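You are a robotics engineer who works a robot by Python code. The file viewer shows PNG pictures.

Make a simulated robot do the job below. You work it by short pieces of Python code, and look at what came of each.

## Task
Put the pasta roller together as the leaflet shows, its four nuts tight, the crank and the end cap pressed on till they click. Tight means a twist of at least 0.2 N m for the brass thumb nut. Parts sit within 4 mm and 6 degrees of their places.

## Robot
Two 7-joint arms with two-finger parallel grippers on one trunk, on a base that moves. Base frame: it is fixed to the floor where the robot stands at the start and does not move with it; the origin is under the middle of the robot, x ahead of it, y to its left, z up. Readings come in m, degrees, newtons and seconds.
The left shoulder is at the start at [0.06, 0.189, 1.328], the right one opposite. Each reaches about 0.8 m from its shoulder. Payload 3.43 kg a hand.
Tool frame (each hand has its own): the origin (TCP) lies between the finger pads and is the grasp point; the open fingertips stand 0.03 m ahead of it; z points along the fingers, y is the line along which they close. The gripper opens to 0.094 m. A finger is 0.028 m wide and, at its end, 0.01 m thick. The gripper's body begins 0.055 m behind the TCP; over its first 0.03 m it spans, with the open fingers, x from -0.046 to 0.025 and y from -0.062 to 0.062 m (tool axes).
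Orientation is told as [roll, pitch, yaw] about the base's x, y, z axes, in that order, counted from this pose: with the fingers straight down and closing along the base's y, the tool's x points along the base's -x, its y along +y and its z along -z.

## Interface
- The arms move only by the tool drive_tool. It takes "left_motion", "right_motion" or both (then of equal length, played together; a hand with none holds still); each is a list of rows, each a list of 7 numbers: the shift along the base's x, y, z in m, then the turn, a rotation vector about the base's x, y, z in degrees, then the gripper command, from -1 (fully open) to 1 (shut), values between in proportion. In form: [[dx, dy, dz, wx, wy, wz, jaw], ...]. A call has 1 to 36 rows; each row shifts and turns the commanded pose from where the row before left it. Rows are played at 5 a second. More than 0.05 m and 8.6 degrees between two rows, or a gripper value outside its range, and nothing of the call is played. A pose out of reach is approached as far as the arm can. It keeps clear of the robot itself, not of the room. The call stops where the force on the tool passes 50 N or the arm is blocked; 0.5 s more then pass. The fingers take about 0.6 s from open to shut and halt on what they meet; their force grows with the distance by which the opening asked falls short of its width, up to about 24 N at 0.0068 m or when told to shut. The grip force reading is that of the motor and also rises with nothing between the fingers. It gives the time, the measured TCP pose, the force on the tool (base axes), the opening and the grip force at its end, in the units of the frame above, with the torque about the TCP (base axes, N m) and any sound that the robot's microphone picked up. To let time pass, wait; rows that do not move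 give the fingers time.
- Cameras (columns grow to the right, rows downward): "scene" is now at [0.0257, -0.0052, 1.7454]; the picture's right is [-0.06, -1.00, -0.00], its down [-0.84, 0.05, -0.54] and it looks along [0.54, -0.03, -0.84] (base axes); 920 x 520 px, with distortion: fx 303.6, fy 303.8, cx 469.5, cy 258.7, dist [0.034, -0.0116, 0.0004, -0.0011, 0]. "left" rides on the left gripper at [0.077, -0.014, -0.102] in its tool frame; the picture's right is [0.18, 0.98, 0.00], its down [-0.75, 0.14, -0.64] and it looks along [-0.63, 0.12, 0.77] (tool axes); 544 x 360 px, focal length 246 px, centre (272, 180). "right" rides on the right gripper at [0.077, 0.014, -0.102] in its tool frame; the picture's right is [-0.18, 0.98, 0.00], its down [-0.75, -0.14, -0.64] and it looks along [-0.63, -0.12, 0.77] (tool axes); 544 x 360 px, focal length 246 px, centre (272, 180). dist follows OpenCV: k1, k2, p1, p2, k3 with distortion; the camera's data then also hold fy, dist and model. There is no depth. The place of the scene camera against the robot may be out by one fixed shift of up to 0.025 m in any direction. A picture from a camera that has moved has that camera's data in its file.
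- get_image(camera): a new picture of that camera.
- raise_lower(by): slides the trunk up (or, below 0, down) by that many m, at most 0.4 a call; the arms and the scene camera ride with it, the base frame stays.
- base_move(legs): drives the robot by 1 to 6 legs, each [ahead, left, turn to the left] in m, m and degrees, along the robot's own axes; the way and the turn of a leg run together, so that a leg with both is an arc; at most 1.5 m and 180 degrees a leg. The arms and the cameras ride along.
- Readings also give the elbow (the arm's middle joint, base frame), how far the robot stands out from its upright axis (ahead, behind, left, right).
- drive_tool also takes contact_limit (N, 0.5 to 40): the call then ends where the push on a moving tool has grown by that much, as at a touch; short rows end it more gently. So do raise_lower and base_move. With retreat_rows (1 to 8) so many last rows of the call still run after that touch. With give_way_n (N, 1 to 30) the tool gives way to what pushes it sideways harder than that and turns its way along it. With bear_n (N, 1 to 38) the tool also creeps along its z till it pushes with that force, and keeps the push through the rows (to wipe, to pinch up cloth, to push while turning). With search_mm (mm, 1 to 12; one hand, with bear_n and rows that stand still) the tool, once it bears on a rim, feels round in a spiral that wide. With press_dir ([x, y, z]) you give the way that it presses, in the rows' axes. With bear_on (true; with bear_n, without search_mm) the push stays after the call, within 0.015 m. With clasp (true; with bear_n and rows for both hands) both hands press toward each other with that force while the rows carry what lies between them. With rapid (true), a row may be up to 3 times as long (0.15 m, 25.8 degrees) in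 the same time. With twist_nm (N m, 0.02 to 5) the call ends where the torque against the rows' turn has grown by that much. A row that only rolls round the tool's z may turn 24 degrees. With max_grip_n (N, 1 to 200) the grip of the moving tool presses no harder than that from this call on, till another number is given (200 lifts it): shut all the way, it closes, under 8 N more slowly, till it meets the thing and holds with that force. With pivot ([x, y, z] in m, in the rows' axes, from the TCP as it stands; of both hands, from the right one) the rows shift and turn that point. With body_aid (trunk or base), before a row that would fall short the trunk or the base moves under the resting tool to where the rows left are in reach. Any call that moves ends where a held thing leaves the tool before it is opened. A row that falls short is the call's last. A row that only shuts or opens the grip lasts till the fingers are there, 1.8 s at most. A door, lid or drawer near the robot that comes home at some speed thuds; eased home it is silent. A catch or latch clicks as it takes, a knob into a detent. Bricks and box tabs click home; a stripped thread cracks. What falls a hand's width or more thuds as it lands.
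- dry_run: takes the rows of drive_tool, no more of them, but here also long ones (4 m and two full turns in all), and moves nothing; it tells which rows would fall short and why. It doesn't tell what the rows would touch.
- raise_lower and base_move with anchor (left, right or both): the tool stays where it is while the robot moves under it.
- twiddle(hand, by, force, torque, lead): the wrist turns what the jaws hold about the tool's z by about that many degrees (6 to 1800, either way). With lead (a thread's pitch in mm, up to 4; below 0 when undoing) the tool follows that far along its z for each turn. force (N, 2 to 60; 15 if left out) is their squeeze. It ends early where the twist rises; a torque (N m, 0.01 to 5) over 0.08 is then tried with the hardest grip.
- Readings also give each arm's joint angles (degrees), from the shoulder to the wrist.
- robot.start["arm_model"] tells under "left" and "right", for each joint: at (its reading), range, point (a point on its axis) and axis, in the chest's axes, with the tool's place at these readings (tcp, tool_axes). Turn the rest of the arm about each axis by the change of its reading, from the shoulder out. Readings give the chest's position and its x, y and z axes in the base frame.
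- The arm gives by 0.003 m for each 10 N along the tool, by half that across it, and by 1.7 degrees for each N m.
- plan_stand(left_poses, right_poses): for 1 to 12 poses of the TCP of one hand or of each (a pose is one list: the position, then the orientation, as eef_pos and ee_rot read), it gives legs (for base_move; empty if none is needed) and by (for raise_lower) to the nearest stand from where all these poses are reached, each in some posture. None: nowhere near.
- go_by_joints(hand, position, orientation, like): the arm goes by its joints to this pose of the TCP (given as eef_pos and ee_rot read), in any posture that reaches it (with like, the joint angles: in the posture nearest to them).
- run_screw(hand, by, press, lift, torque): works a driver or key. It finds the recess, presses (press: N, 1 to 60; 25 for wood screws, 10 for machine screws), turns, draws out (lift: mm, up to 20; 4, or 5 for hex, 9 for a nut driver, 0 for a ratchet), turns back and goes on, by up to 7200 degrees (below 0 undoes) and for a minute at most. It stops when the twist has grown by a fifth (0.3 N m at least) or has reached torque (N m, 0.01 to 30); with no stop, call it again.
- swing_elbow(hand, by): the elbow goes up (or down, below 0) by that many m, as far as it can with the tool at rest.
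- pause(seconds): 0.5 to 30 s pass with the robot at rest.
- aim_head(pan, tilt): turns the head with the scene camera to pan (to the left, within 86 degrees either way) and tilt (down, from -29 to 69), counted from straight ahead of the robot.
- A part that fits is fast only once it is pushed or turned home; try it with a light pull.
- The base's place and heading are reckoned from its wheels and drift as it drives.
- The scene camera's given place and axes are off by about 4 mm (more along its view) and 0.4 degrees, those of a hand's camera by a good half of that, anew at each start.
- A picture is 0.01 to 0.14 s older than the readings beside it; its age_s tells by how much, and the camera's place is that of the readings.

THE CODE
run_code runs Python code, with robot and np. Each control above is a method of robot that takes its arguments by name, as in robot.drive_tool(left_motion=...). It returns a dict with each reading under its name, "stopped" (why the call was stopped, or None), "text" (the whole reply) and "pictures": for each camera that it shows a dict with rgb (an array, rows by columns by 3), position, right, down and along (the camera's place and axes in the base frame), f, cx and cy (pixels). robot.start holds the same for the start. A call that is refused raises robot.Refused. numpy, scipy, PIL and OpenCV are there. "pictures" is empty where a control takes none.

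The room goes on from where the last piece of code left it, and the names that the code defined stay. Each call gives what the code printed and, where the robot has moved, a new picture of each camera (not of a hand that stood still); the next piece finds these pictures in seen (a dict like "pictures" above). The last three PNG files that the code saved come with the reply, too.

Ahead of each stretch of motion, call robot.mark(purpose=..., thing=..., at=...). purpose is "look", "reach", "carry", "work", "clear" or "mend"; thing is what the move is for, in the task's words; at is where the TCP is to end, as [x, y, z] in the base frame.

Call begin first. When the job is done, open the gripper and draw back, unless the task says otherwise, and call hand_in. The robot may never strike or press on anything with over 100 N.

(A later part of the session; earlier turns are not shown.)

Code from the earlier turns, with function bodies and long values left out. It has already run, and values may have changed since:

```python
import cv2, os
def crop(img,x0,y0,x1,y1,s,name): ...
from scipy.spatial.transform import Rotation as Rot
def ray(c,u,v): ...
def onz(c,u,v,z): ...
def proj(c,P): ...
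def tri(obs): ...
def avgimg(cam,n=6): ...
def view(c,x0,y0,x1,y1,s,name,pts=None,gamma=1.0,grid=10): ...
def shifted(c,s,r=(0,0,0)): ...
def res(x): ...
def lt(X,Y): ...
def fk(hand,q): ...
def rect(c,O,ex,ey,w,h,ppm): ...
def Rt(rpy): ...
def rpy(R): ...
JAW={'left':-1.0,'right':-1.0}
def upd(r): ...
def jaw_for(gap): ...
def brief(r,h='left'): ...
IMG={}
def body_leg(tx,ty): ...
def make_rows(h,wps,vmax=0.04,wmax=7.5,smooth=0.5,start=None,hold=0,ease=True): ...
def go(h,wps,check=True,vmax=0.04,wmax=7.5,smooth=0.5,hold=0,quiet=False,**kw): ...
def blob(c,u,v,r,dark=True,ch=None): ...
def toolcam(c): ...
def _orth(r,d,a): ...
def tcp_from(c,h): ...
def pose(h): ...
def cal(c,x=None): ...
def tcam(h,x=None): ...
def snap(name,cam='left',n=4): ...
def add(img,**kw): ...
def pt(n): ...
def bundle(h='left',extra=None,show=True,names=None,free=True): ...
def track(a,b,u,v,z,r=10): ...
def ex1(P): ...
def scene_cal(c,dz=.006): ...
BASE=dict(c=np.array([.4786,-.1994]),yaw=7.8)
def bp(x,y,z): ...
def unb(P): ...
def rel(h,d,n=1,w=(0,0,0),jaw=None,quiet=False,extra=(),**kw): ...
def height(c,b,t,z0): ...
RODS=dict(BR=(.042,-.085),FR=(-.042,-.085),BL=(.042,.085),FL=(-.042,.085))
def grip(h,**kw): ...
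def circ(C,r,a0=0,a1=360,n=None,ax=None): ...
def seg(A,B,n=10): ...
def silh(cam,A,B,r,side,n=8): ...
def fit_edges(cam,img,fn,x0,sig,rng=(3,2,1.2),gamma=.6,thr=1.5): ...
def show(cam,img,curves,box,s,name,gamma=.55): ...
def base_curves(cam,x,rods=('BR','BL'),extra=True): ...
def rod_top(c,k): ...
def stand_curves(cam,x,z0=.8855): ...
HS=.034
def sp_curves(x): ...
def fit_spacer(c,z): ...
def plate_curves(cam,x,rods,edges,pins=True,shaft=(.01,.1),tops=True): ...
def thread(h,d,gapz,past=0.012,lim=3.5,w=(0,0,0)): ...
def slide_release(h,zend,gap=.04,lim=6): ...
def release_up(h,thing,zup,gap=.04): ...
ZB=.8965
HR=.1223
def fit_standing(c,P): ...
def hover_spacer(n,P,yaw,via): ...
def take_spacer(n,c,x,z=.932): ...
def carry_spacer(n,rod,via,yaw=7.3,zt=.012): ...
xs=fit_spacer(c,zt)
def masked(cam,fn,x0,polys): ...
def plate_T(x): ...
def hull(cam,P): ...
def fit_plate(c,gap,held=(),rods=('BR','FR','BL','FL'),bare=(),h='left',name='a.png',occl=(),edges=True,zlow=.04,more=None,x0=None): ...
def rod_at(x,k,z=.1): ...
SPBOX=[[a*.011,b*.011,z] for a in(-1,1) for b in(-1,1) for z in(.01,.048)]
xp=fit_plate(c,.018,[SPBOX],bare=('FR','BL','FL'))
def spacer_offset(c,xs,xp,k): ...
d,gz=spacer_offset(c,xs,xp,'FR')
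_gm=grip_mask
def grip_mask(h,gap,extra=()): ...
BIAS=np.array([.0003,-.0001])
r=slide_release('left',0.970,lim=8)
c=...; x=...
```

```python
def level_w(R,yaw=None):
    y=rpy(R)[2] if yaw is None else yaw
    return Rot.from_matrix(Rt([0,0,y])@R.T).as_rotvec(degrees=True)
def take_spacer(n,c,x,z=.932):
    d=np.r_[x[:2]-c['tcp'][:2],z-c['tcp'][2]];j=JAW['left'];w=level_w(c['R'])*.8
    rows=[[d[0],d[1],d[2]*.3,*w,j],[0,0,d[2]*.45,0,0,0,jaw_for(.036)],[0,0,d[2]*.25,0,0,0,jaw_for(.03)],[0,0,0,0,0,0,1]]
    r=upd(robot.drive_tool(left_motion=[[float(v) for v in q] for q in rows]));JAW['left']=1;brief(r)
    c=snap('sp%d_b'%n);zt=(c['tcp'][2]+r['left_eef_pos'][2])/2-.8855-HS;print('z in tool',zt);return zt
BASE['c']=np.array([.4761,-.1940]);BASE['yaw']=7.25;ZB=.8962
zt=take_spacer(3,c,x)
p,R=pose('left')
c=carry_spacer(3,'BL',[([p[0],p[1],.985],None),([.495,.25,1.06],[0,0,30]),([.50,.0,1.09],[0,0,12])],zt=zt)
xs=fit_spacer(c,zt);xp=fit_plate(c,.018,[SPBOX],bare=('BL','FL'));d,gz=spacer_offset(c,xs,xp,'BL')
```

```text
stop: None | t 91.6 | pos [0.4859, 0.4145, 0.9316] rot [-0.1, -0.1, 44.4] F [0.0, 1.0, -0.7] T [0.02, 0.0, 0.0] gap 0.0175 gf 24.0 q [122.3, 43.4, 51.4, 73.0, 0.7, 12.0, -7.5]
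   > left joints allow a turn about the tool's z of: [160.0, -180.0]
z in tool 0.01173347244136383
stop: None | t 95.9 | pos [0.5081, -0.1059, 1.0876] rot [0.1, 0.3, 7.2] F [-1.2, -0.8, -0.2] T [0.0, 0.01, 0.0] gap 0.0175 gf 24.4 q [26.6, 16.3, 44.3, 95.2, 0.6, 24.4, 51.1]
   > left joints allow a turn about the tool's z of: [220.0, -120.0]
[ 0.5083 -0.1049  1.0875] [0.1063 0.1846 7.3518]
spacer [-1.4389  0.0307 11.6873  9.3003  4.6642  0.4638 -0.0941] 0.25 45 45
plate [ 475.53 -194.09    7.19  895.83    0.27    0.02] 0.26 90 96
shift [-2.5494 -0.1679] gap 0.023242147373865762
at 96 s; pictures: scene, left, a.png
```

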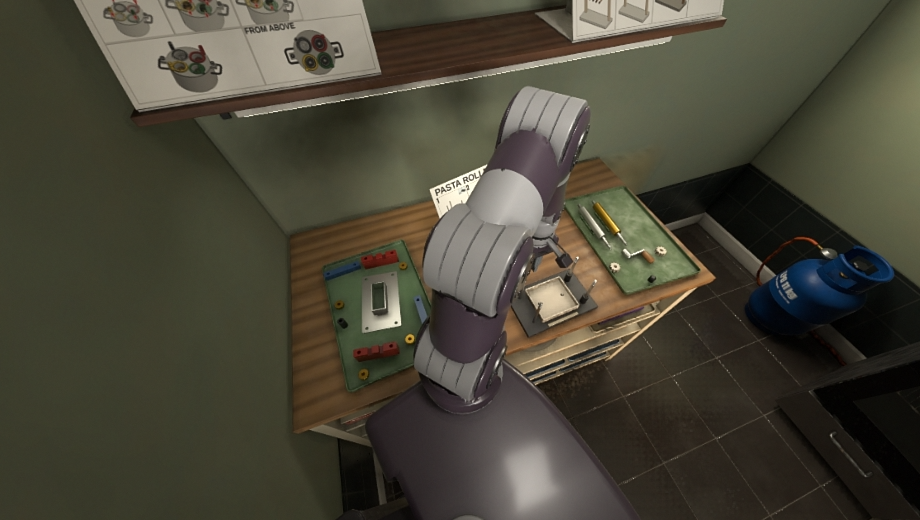

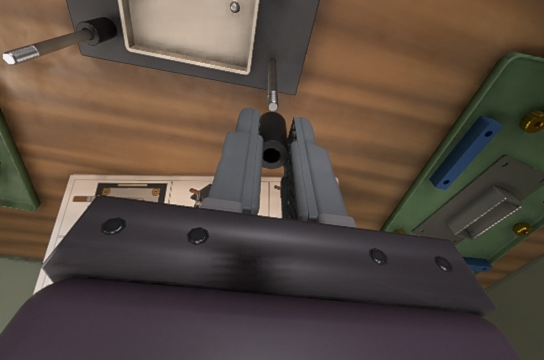

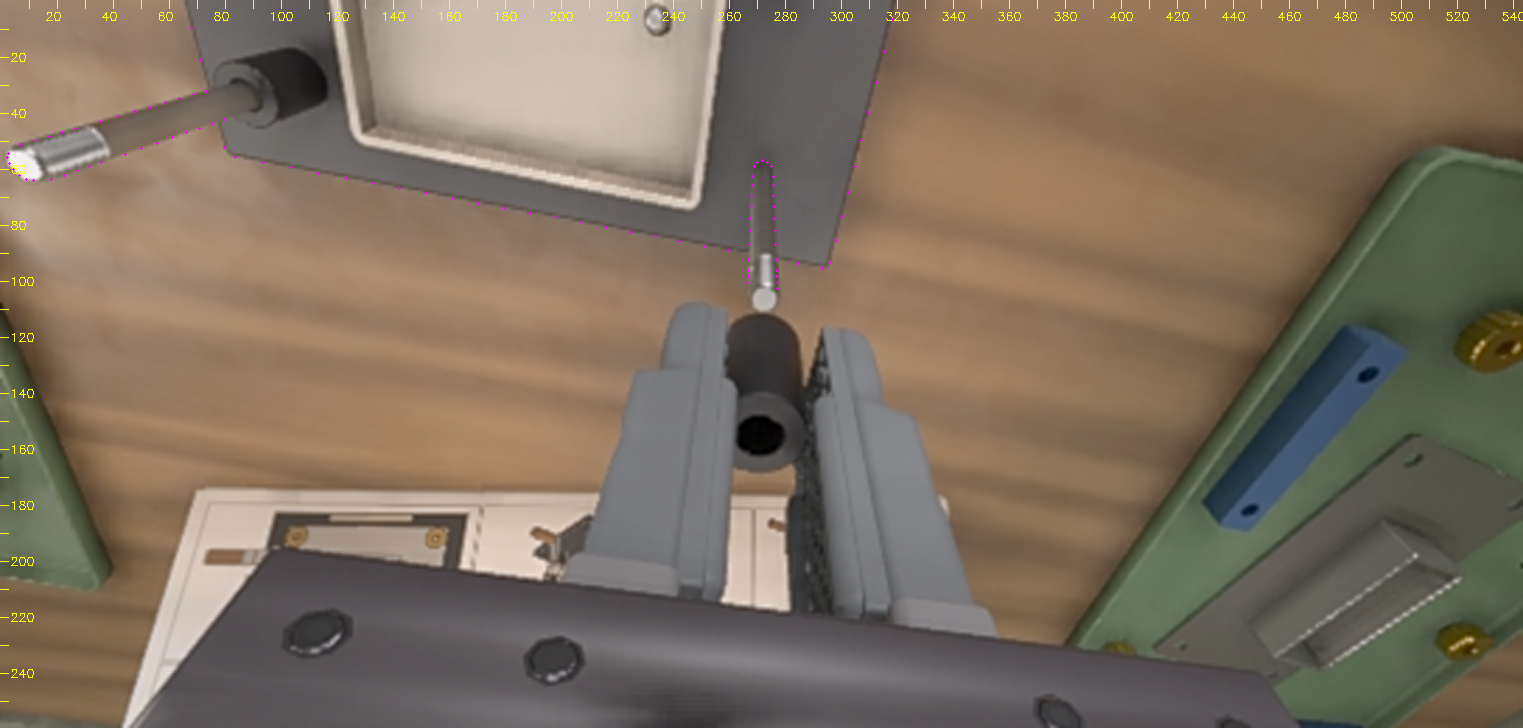

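```python
def thread_all(h,d,gapz,zend,ztcp,past=.032,lim=4.5,w=(0,0,0)):
    j=JAW[h];pre=gapz-0.006
    rows=[[d[0]*.6,d[1]*.6,-pre*.25,*[a*.6 for a in w],j],[d[0]*.4,d[1]*.4,-pre*.3,*[a*.4 for a in w],j],[0,0,-pre*.25,0,0,0,j],[0,0,-pre*.2,0,0,0,j]]
    n=int(np.ceil((0.006+past)/.0035));rows+=[[0,0,-(0.006+past)/n,0,0,0,j]]*n
    rest=ztcp-gapz-past-zend
    if rest>0: n=int(np.ceil(rest/.005));rows+=[[0,0,-rest/n,0,0,0,j]]*n
    rows=[[float(v) for v in q] for q in rows]
    r=upd(robot.drive_tool(**{h+'_motion':rows},contact_limit=lim));brief(r,h);return r
r=thread_all('left',d-BIAS*.5,gz,.971,c['tcp'][2])
if not r['stopped']:
    release_up('left','spacer 3',1.065)
    c=snap('sp3_e');view(c,200,0,400,200,5,'b.png',gamma=.6)
    c,x=hover_spacer(4,[.573,.418],20,[([.53,.05,1.07],None),([.565,.35,1.02],[0,0,18])])
else:
    c=snap('sp3_d');x=fit_plate(c,.018,[SPBOX],bare=('BL','FL'));d2,gz2=spacer_offset(c,xs,x,'BL')
```

```text
stop: stopped in row 14 (left hand): the force on the tool changed by as much as was asked; the commanded pose now lies on the row's line, as far along as the tool got | t 99.2 | pos [0.5037, -0.1063, 1.045] rot [0.1, 0.3, 7.2] F [-0.2, -0.3, -0.6] T [0.0, -0.03, 0.0] gap 0.0175 gf 24.5 q [26.2, 22.4, 47.0, 92.0, 0.7, 18.7, 51.4]
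   > left joints allow a turn about the tool's z of: [220.0, -120.0]
   > stopped in row 14 (left hand): the force on the tool changed by as much as was asked; the commanded pose now lies on the row's line, as far along as the tool got
plate [ 475.27 -194.03    7.06  896.39   -0.01   -0.11] 0.2 59 59
shift [0.5112 0.674 ] gap -0.01892700434914607
at 99 s; pictures: scene, left, a.png
```

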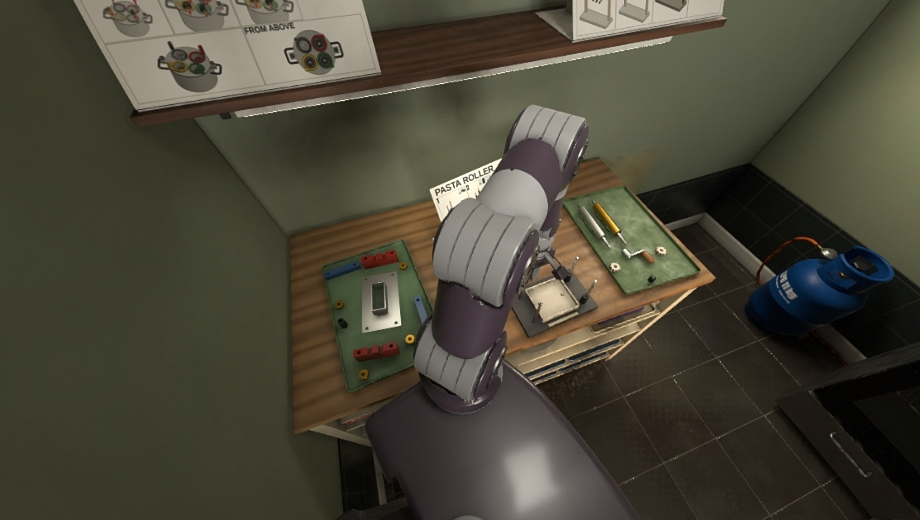

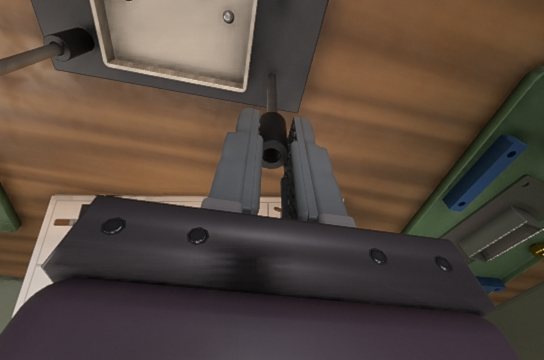

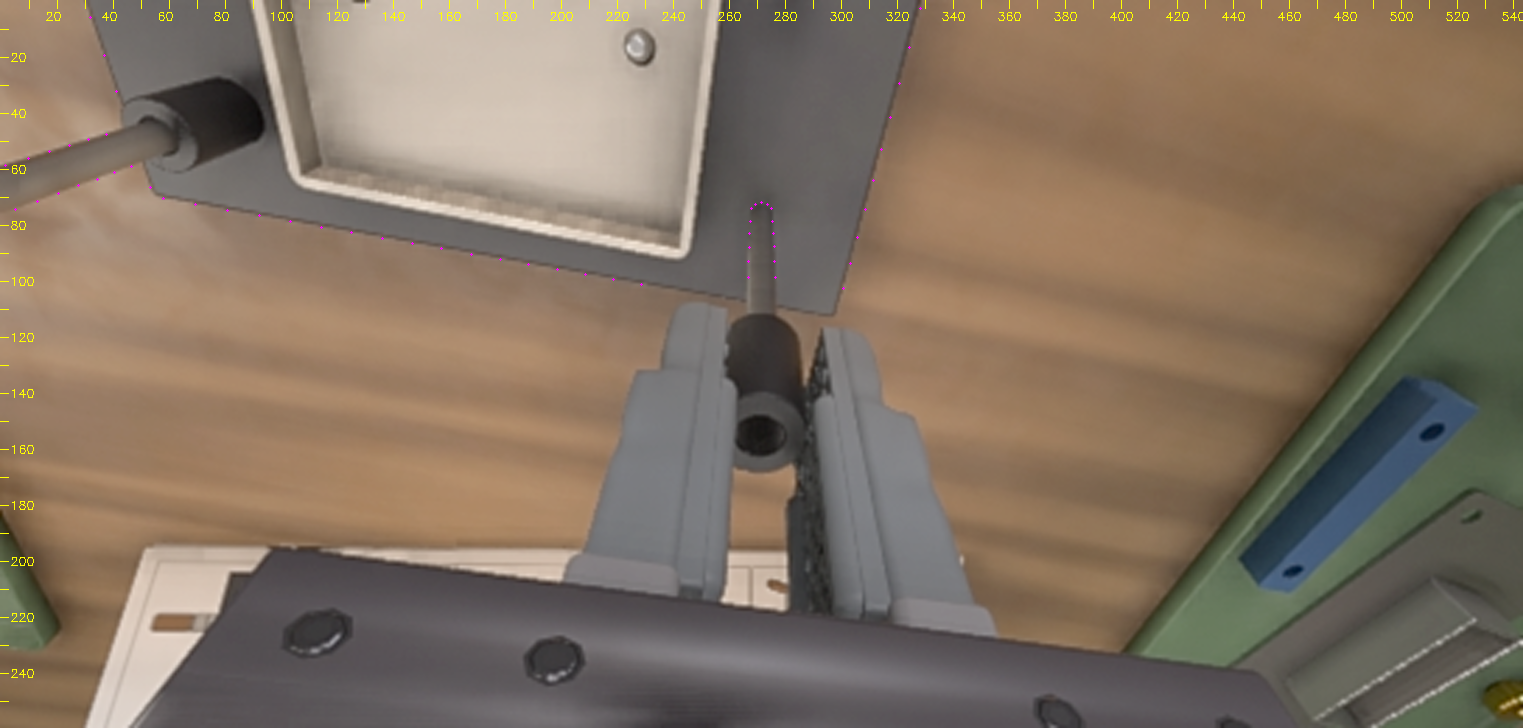

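```python
def nudge_down(h,d,zend,lim=5,w=(0,0,0)):
    p,R=pose(h);j=JAW[h];rest=p[2]-zend-.006;n=int(np.ceil(rest/.005))
    return rel(h,[d[0],d[1],0.0002],1,w=w,contact_limit=lim,extra=[[0,0,0,0,0,0,j],[0,0,-.003,0,0,0,j],[0,0,-.003,0,0,0,j]]+[[0,0,-rest/n,0,0,0,j]]*n)
r=nudge_down('left',d2-BIAS*.5,.971)
if not r['stopped']:
    release_up('left','spacer 3',1.065)
    c=snap('sp3_e');view(c,200,0,400,200,5,'b.png',gamma=.6)
    c,x=hover_spacer(4,[.573,.418],20,[([.53,.05,1.07],None),([.565,.35,1.02],[0,0,18])])
else:
    c=snap('sp3_d2');x=fit_plate(c,.018,[SPBOX],bare=('BL','FL'));d2,gz2=spacer_offset(c,xs,x,'BL')
```

```text
stop: None | t 103.2 | pos [0.5039, -0.1046, 0.9697] rot [0.0, 0.2, 7.2] F [0.5, -1.2, 0.7] T [-0.01, -0.04, 0.0] gap 0.0175 gf 24.0 q [26.2, 35.1, 49.9, 83.9, 1.0, 11.1, 50.9]
   > left joints allow a turn about the tool's z of: [220.0, -120.0]
stop: None | t 104.7 | pos [0.5037, -0.1026, 1.0653] rot [0.2, 0.1, 7.3] F [-0.5, -0.9, -0.7] T [0.0, -0.01, -0.01] gap 0.0398 gf 0.1 q [26.4, 19.3, 45.8, 94.4, 0.3, 20.6, 51.4]
   > left joints allow a turn about the tool's z of: [220.0, -120.0]
stop: None | t 109.2 | pos [0.5733, 0.4164, 0.9603] rot [0.0, 0.1, 19.9] F [0.0, -0.3, -0.6] T [0.02, 0.02, -0.02] gap 0.0398 gf 0.2 q [113.1, 49.0, 39.4, 68.5, -0.1, 23.2, -22.2]
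   > left joints allow a turn about the tool's z of: [150.0, -190.0]
[0.5737 0.4172 0.9593] [-0.0282  0.0125 19.9871]
standing [570.7503 419.7065  34.0292   9.2975   4.6858] 0.22 46 46
at 109 s; pictures: scene, left, b.png, a.png
```

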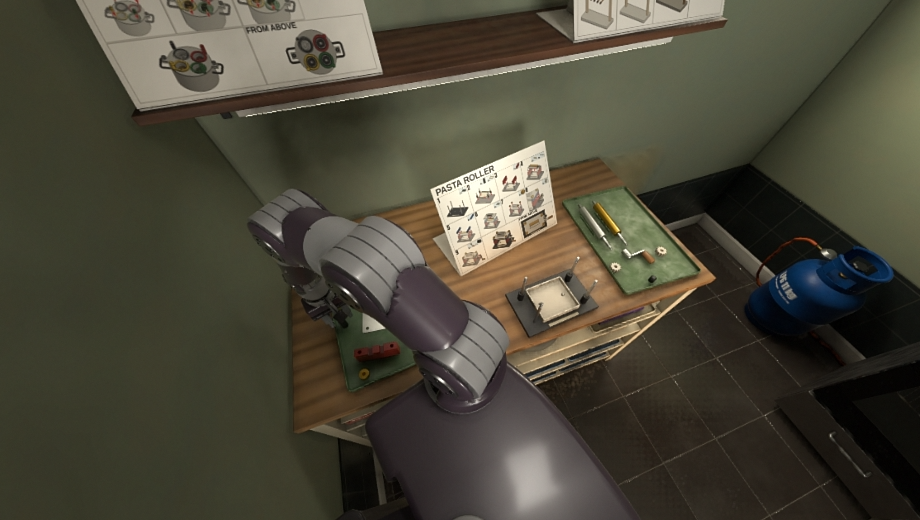

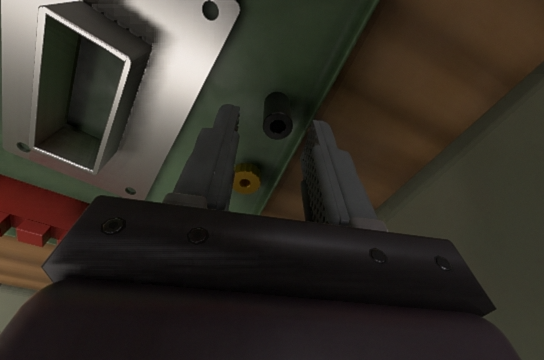

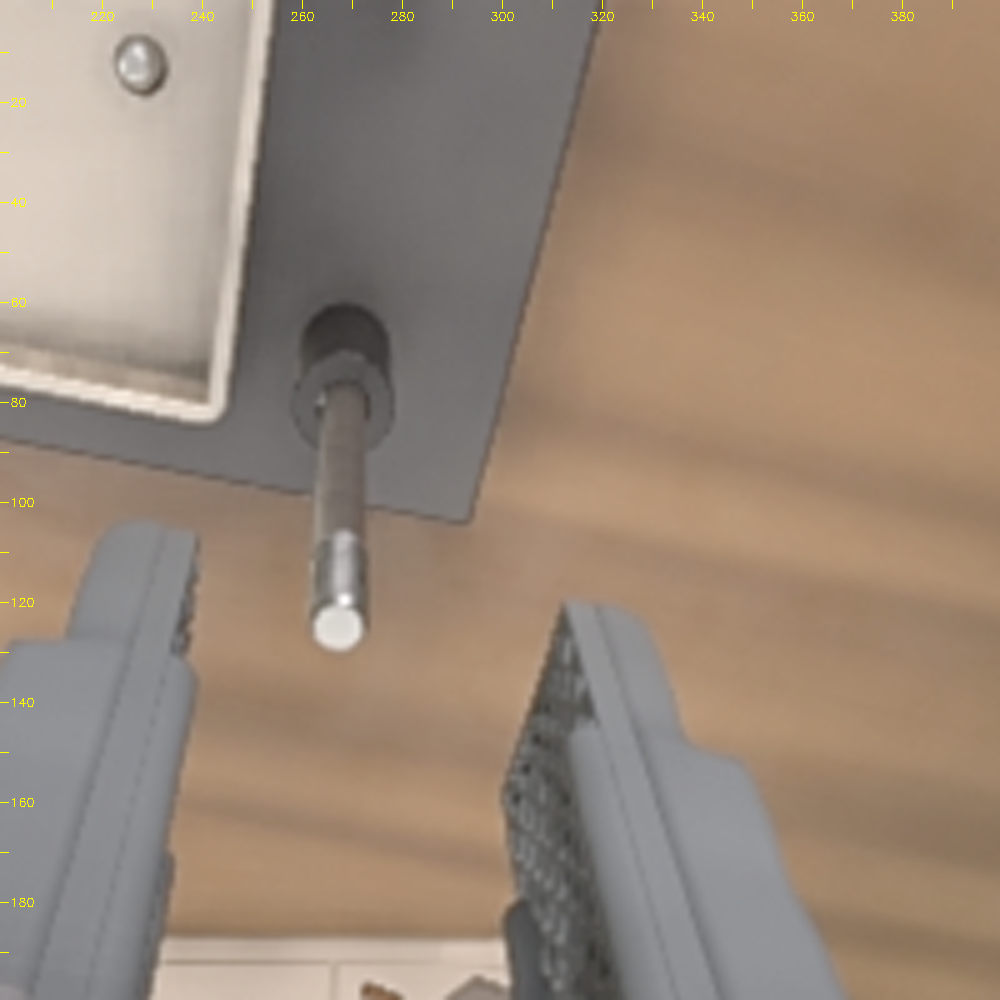

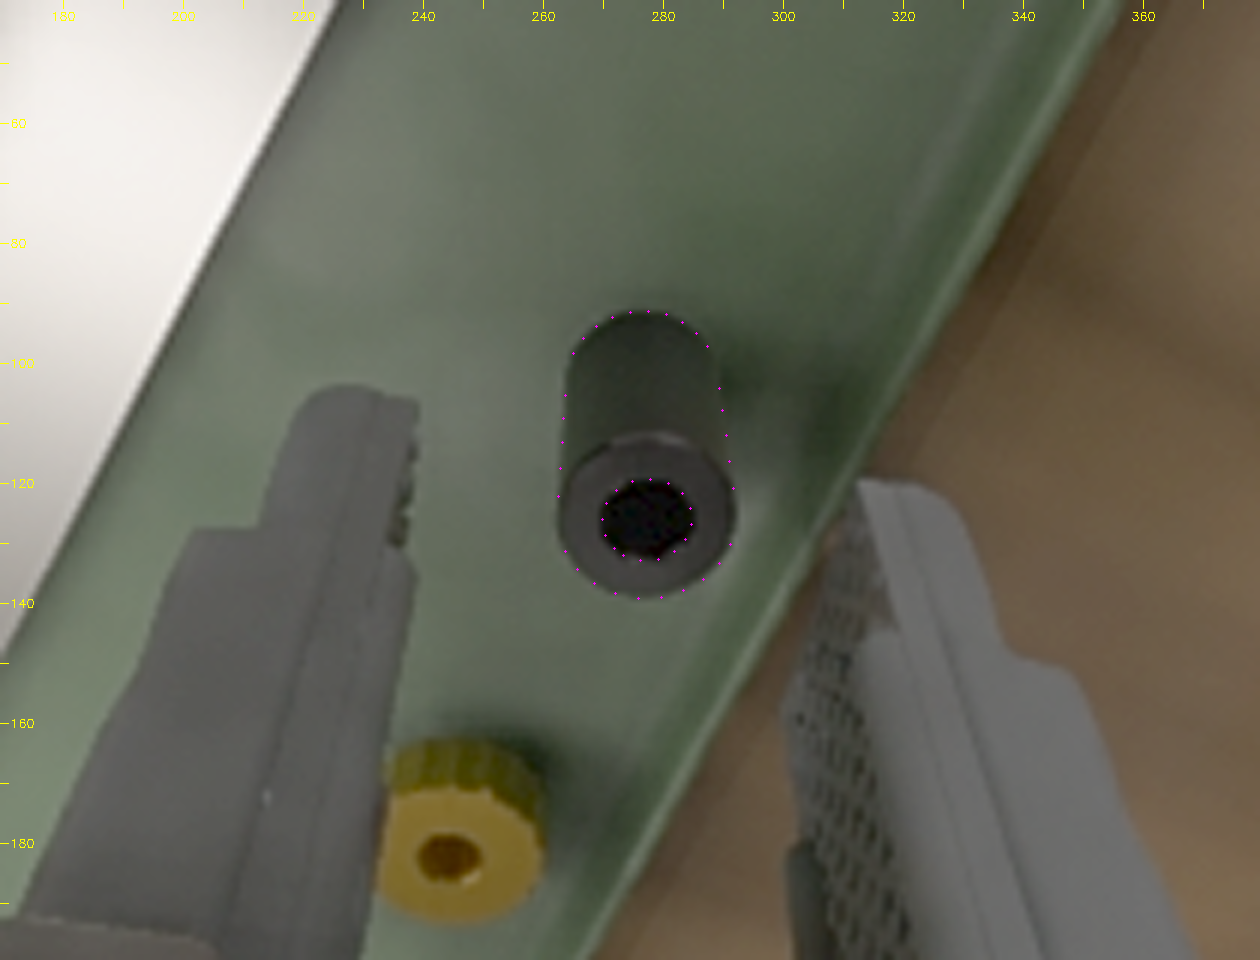

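```python
zt=take_spacer(4,c,x)
p,R=pose('left')
c=carry_spacer(4,'FL',[([p[0],p[1],.985],None),([.53,.25,1.05],[0,0,16]),([.45,-.02,1.09],[0,0,9])],zt=zt)
xs=fit_spacer(c,zt);xp=fit_plate(c,.018,[SPBOX],bare=('FL',));d,gz=spacer_offset(c,xs,xp,'FL')
```

```text
stop: None | t 110.7 | pos [0.571, 0.4183, 0.9302] rot [-0.2, 0.3, 20.1] F [0.3, 0.0, 0.0] T [0.01, 0.01, 0.02] gap 0.0168 gf 23.7 q [113.7, 54.6, 38.9, 64.7, 0.0, 22.1, -22.9]
   > left joints allow a turn about the tool's z of: [150.0, -190.0]
z in tool 0.010903314367017441
stop: None | t 115.3 | pos [0.4223, -0.1167, 1.0871] rot [0.1, -0.1, 7.5] F [0.3, -0.2, -1.2] T [0.01, -0.01, 0.01] gap 0.0168 gf 23.9 q [13.3, 10.3, 46.4, 105.1, -0.2, 18.2, 65.2]
   > left joints allow a turn about the tool's z of: [230.0, -100.0]
[ 0.4235 -0.1161  1.087 ] [ 0.1119 -0.2414  7.5454]
spacer [-0.5485  0.09   10.9001  9.4485  4.6691 -0.0533 -0.0979] 0.28 45 45
plate [ 475.41 -193.86    7.16  896.95    0.28   -0.03] 0.28 116 122
shift [-1.187   0.6516] gap 0.0224474515673585
at 115 s; pictures: scene, left, a.png
```

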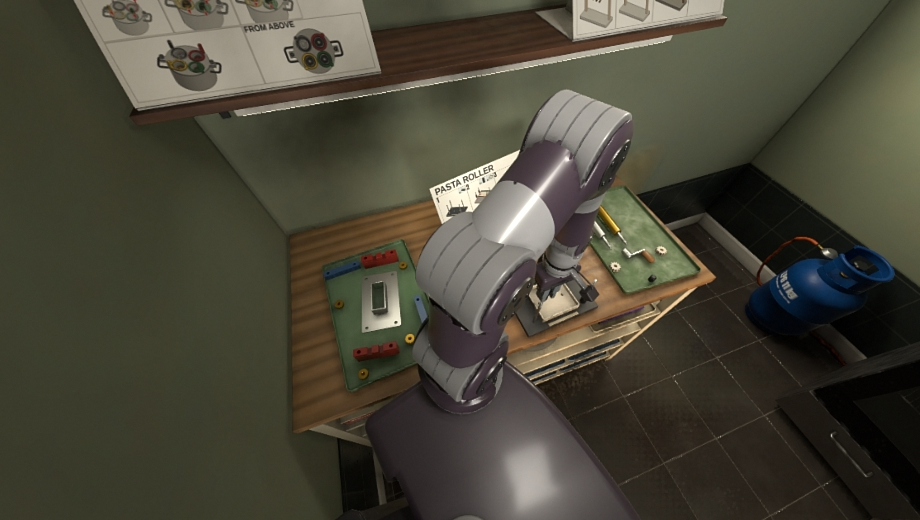

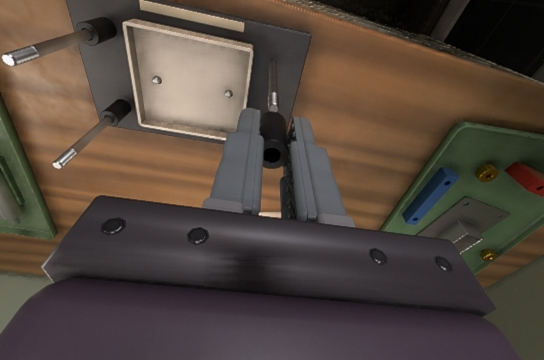

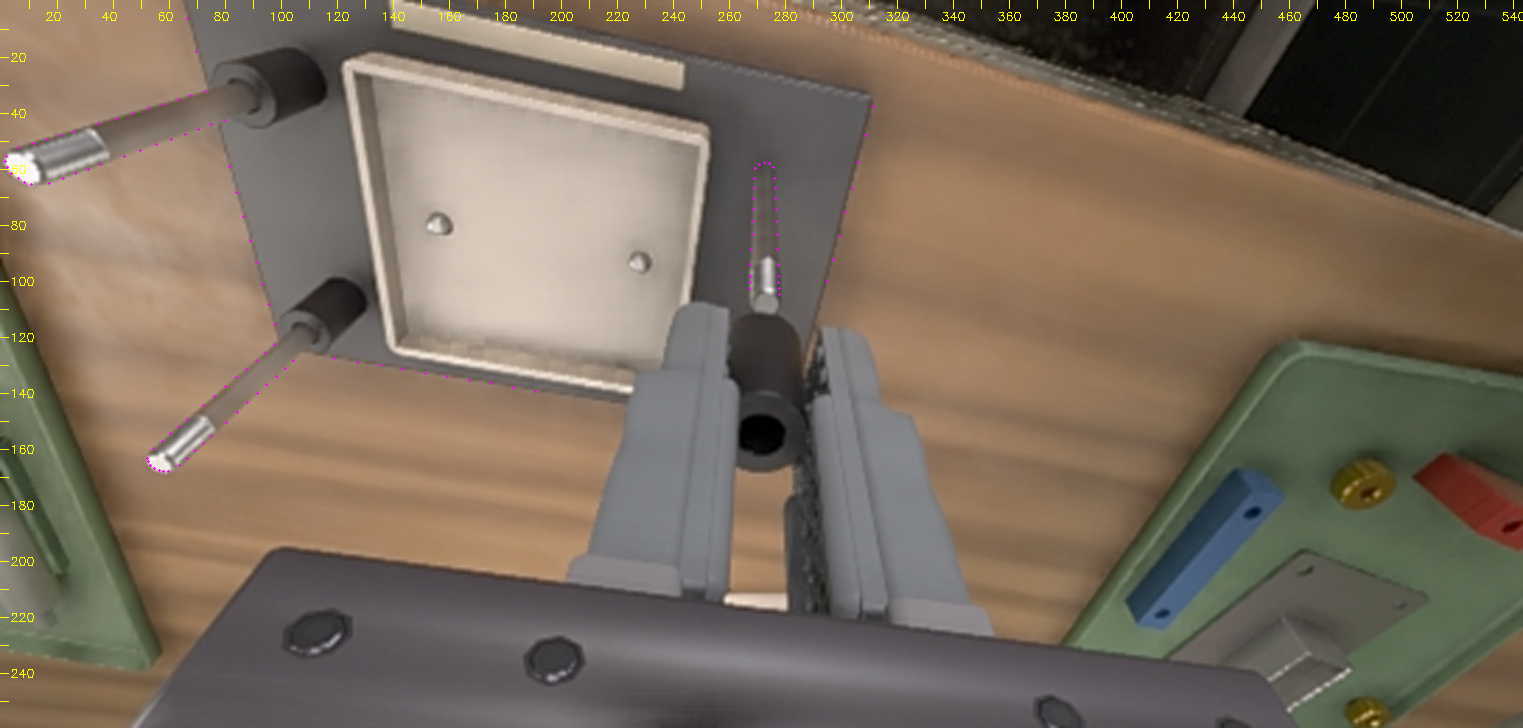

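```python
r=thread_all('left',d+[0,.0003],gz,.971,c['tcp'][2])
if r['stopped']:
    c=snap('sp4_d');x=fit_plate(c,.018,[SPBOX],bare=('FL',));d2,gz2=spacer_offset(c,xs,x,'FL')
    if -.023<gz2<-.016 and np.linalg.norm(d2)<.0015: r=nudge_down('left',d2-BIAS*.5,.971)
if not r['stopped']:
    release_up('left','spacer 4',1.065)
    c=snap('sp4_e');view(c,0,0,544,260,2.8,'b.png',gamma=.6)
view(IMG['L1'],185,25,255,150,9,'c.png',gamma=.55)
```

```text
stop: stopped in row 14 (left hand): the force on the tool changed by as much as was asked; the commanded pose now lies on the row's line, as far along as the tool got | t 118.6 | pos [0.4219, -0.1151, 1.0437] rot [-0.2, -0.1, 7.5] F [1.5, -1.7, 0.9] T [-0.05, -0.02, 0.02] gap 0.0168 gf 24.0 q [13.4, 16.7, 50.0, 101.5, -0.1, 11.7, 65.0]
   > left joints allow a turn about the tool's z of: [230.0, -100.0]
   > stopped in row 14 (left hand): the force on the tool changed by as much as was asked; the commanded pose now lies on the row's line, as far along as the tool got
plate [ 473.88 -194.75    7.03  895.75    0.23    0.01] 0.28 84 85
shift [ 0.1291 -1.1674] gap -0.020450714067444364
stop: stopped in row 4 (left hand): the force on the tool changed by as much as was asked; the commanded pose now lies on the row's line, as far along as the tool got | t 119.9 | pos [0.4221, -0.1169, 1.0433] rot [0.1, -0.1, 7.5] F [0.4, -0.3, 0.0] T [-0.01, 0.0, -0.02] gap 0.0168 gf 24.1 q [13.3, 16.8, 49.8, 101.4, -0.3, 12.0, 65.4]
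   > left joints allow a turn about the tool's z of: [230.0, -100.0]
   > stopped in row 4 (left hand): the force on the tool changed by as much as was asked; the commanded pose now lies on the row's line, as far along as the tool got
at 120 s; pictures: scene, left, a.png, c.png
```

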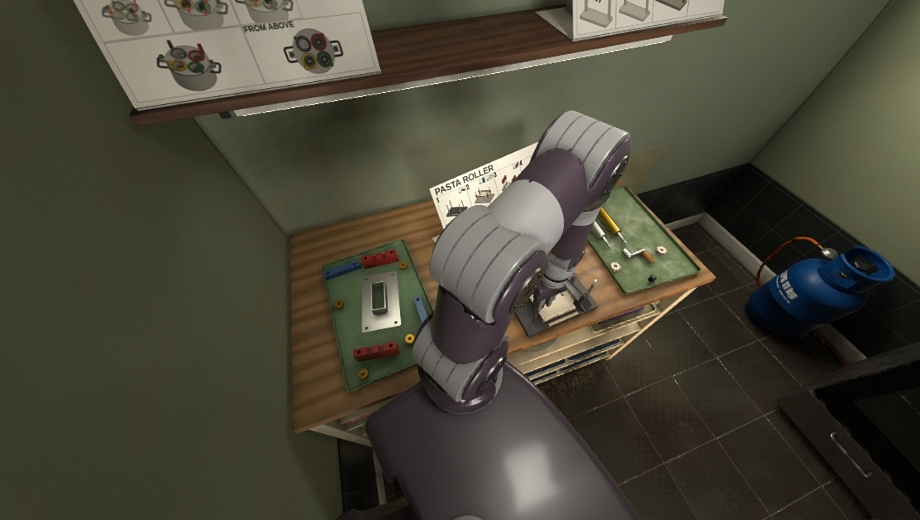

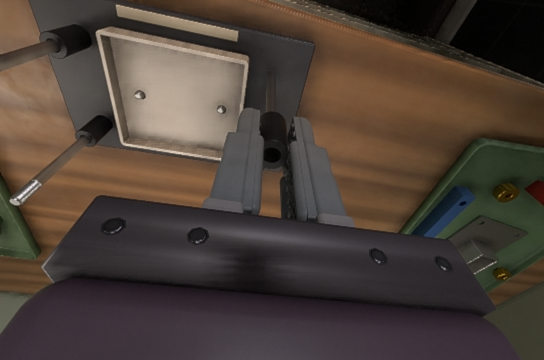

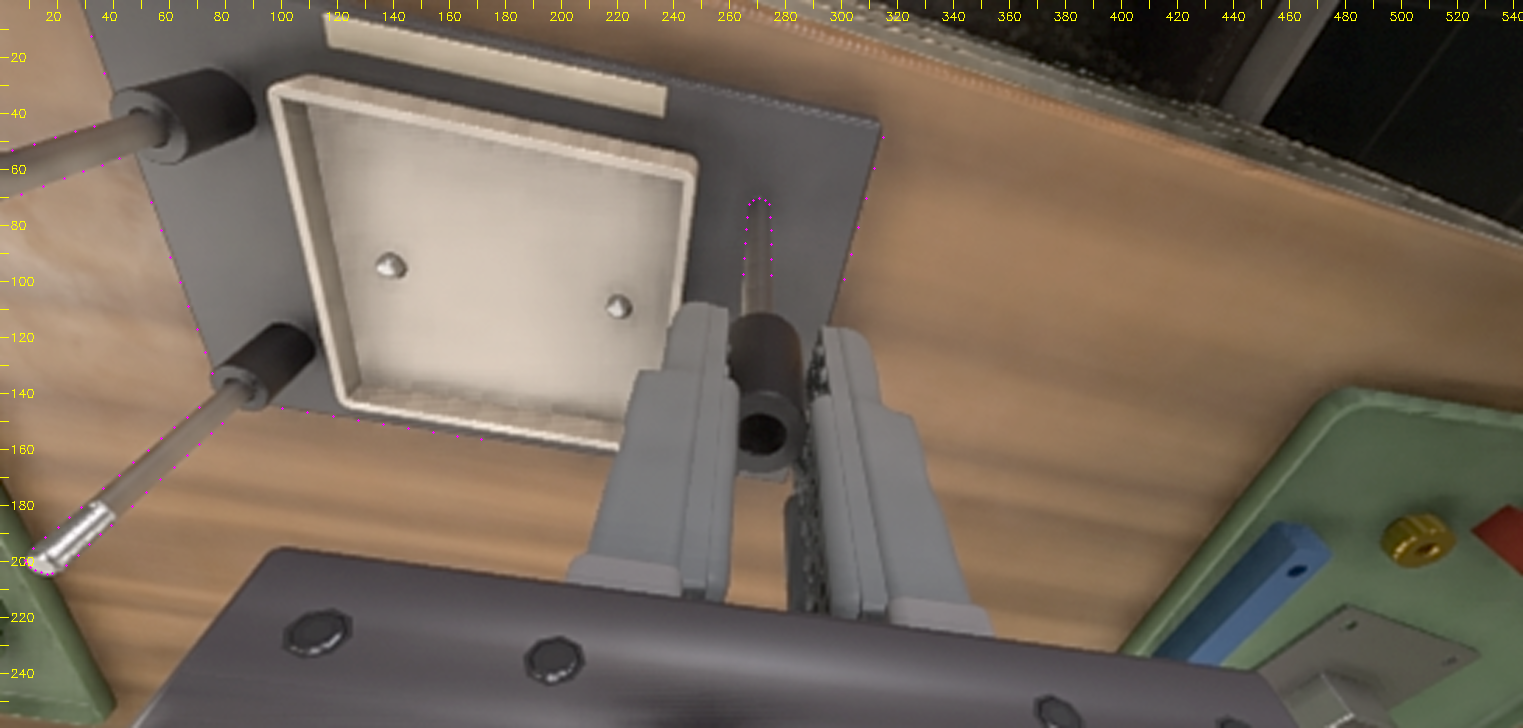

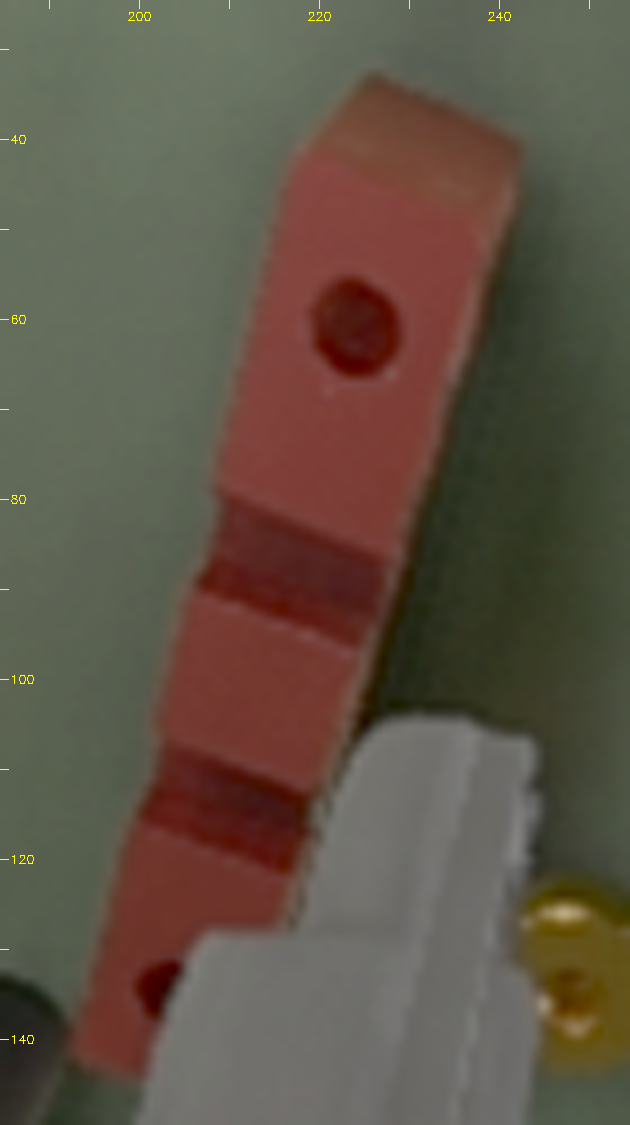

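```python
c=snap('sp4_d2');xs2=fit_spacer(c,zt);x=fit_plate(c,.018,[SPBOX],bare=('FL',));d2,gz2=spacer_offset(c,xs2,x,'FL')
view(c,240,60,305,180,10,'b.png',gamma=.5)
```

```text
spacer [-0.5896  0.1261 10.8688  9.3663  4.8406  0.0804 -0.0985] 0.24 45 45
plate [ 475.16 -194.6     7.07  896.35    0.23   -0.08] 0.29 84 84
shift [ 0.206  -0.6953] gap -0.020091748682951494
at 120 s; pictures: a.png, b.png
```

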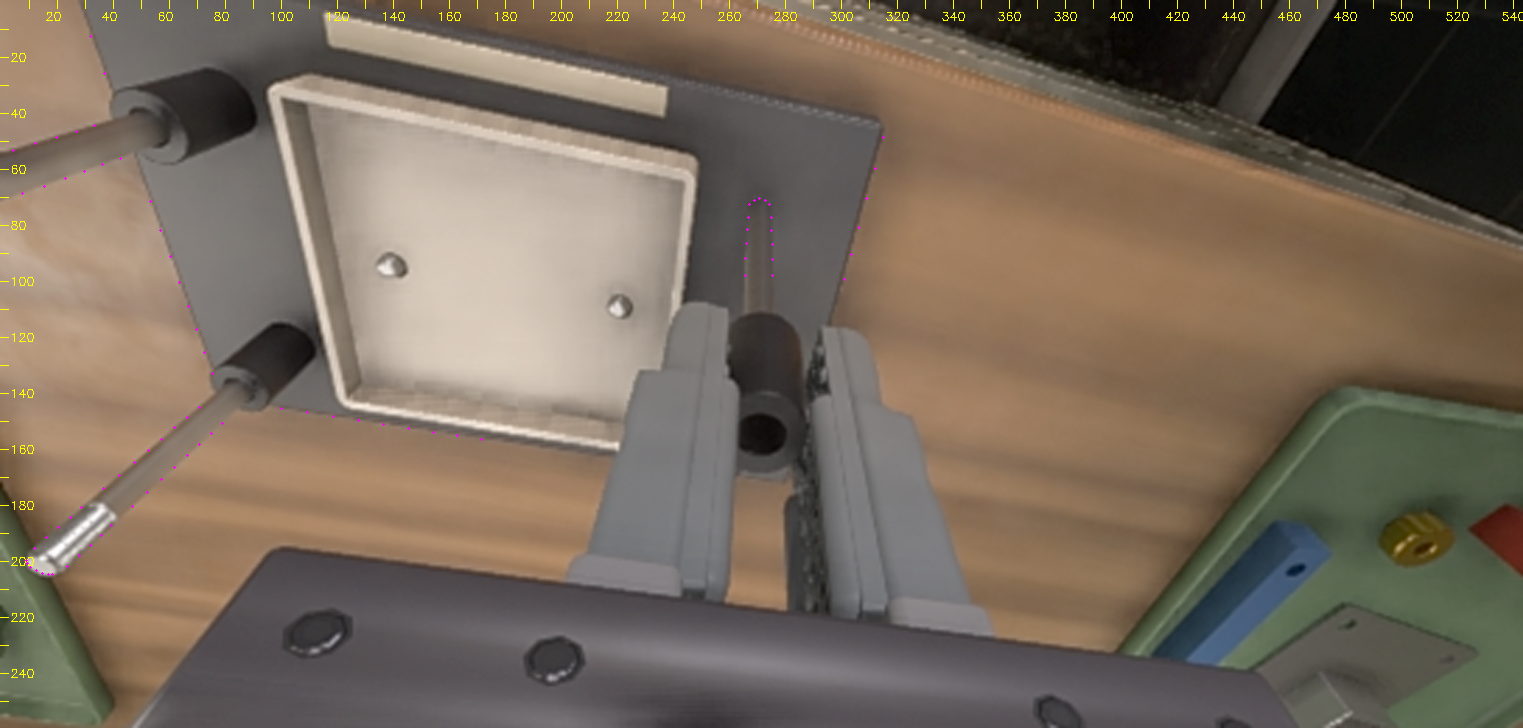

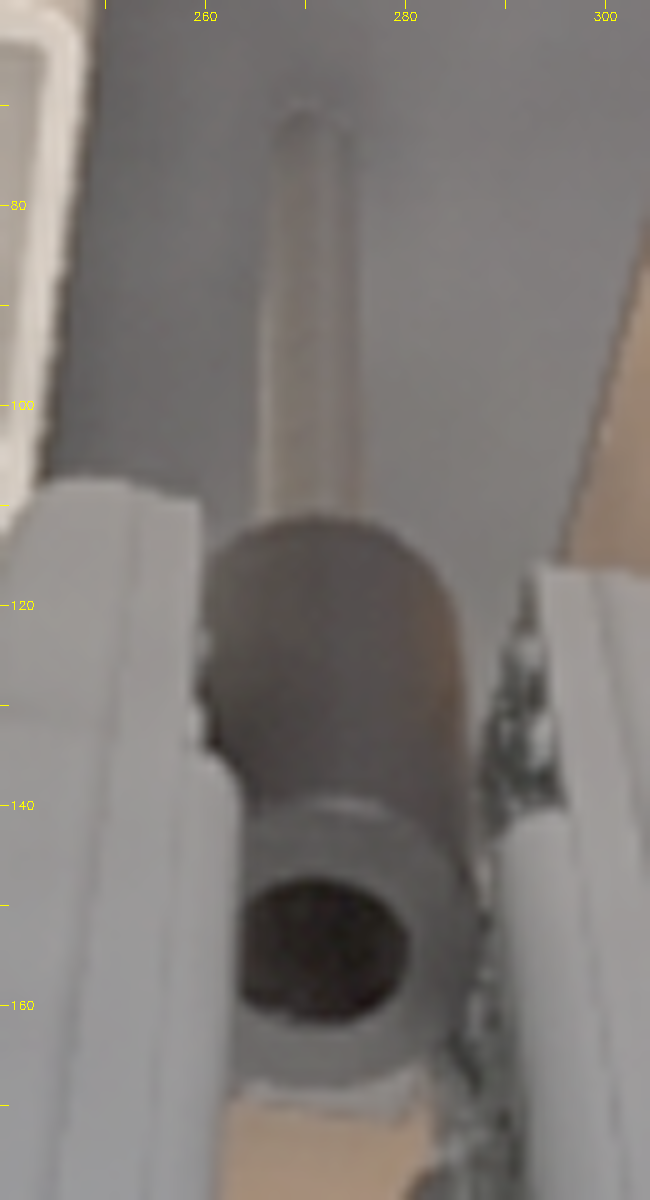

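```python
r=nudge_down('left',[0.0001,-0.0008],.971)
if not r['stopped']:
    release_up('left','spacer 4',1.065)
    c=snap('sp4_e');view(c,0,0,544,260,2.8,'b.png',gamma=.6)
else:
    c=snap('sp4_d3');x=fit_plate(c,.018,[SPBOX],bare=('FL',));d2,gz2=spacer_offset(c,xs2,x,'FL')
```

```text
stop: stopped in row 4 (left hand): the force on the tool changed by as much as was asked; the commanded pose now lies on the row's line, as far along as the tool got | t 121.2 | pos [0.4228, -0.1169, 1.0438] rot [0.1, -0.1, 7.5] F [-0.3, 0.9, 0.0] T [0.04, -0.03, 0.01] gap 0.0168 gf 23.8 q [13.2, 17.0, 49.7, 101.2, -0.4, 12.2, 65.6]
   > left joints allow a turn about the tool's z of: [230.0, -100.0]
   > stopped in row 4 (left hand): the force on the tool changed by as much as was asked; the commanded pose now lies on the row's line, as far along as the tool got
plate [ 474.97 -194.43    7.22  896.33    0.25    0.06] 0.28 85 85
shift [0.0818 0.3348] gap -0.02003129974392348
at 121 s; pictures: scene, a.png
```

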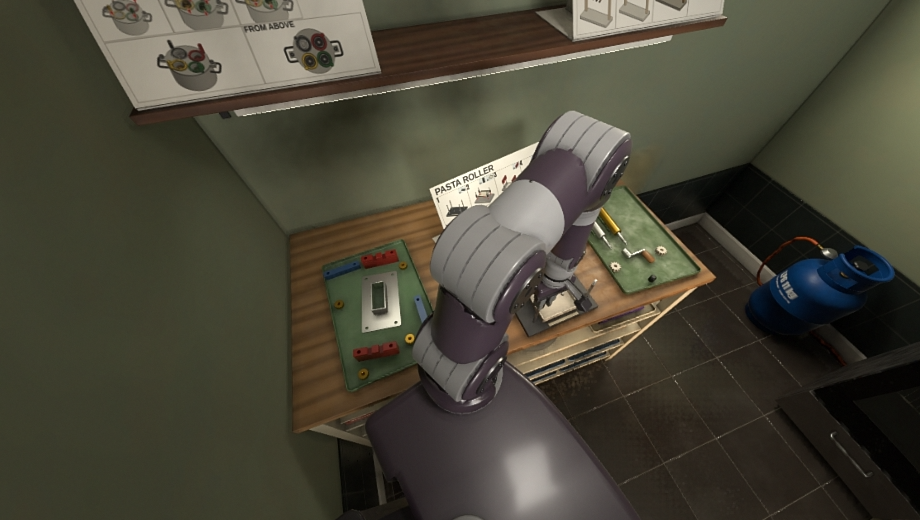

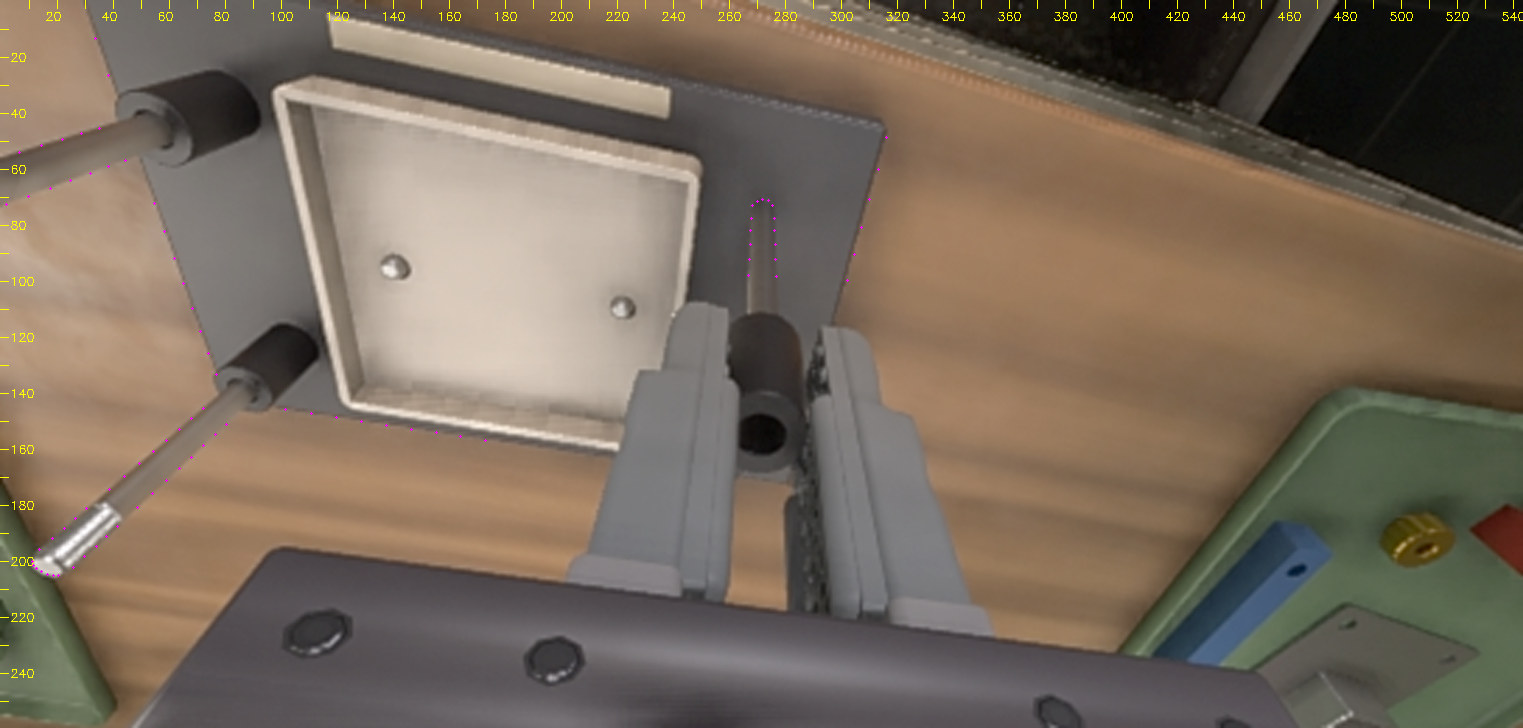

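```python
rows=[[0,0,0,0,0,0,1]]+[[dx/1000,dy/1000,0,0,0,0,1] for dx,dy in[(0,.25),(0,.25),(0,.2),(.3,0),(-.3,0),(-.3,0),(.3,0),(0,0),(0,0)]]
r=upd(robot.drive_tool(left_motion=rows,bear_n=3));brief(r)
c=snap('sp4_d4');x=fit_plate(c,.018,[SPBOX],bare=('FL',));d2,gz2=spacer_offset(c,xs2,x,'FL')
```

```text
stop: None | t 123.6 | pos [0.4235, -0.1149, 1.0369] rot [0.1, -0.1, 7.5] F [0.3, 0.0, 1.1] T [-0.01, -0.03, 0.01] gap 0.0168 gf 23.8 q [13.3, 18.1, 50.1, 100.5, -0.4, 11.3, 65.4]
   > left joints allow a turn about the tool's z of: [230.0, -100.0]
plate [ 474.02 -193.51    7.12  897.93    0.32    0.04] 0.31 84 85
shift [-0.4584 -0.262 ] gap -0.026801514668196358
at 124 s; pictures: scene, left, a.png
```

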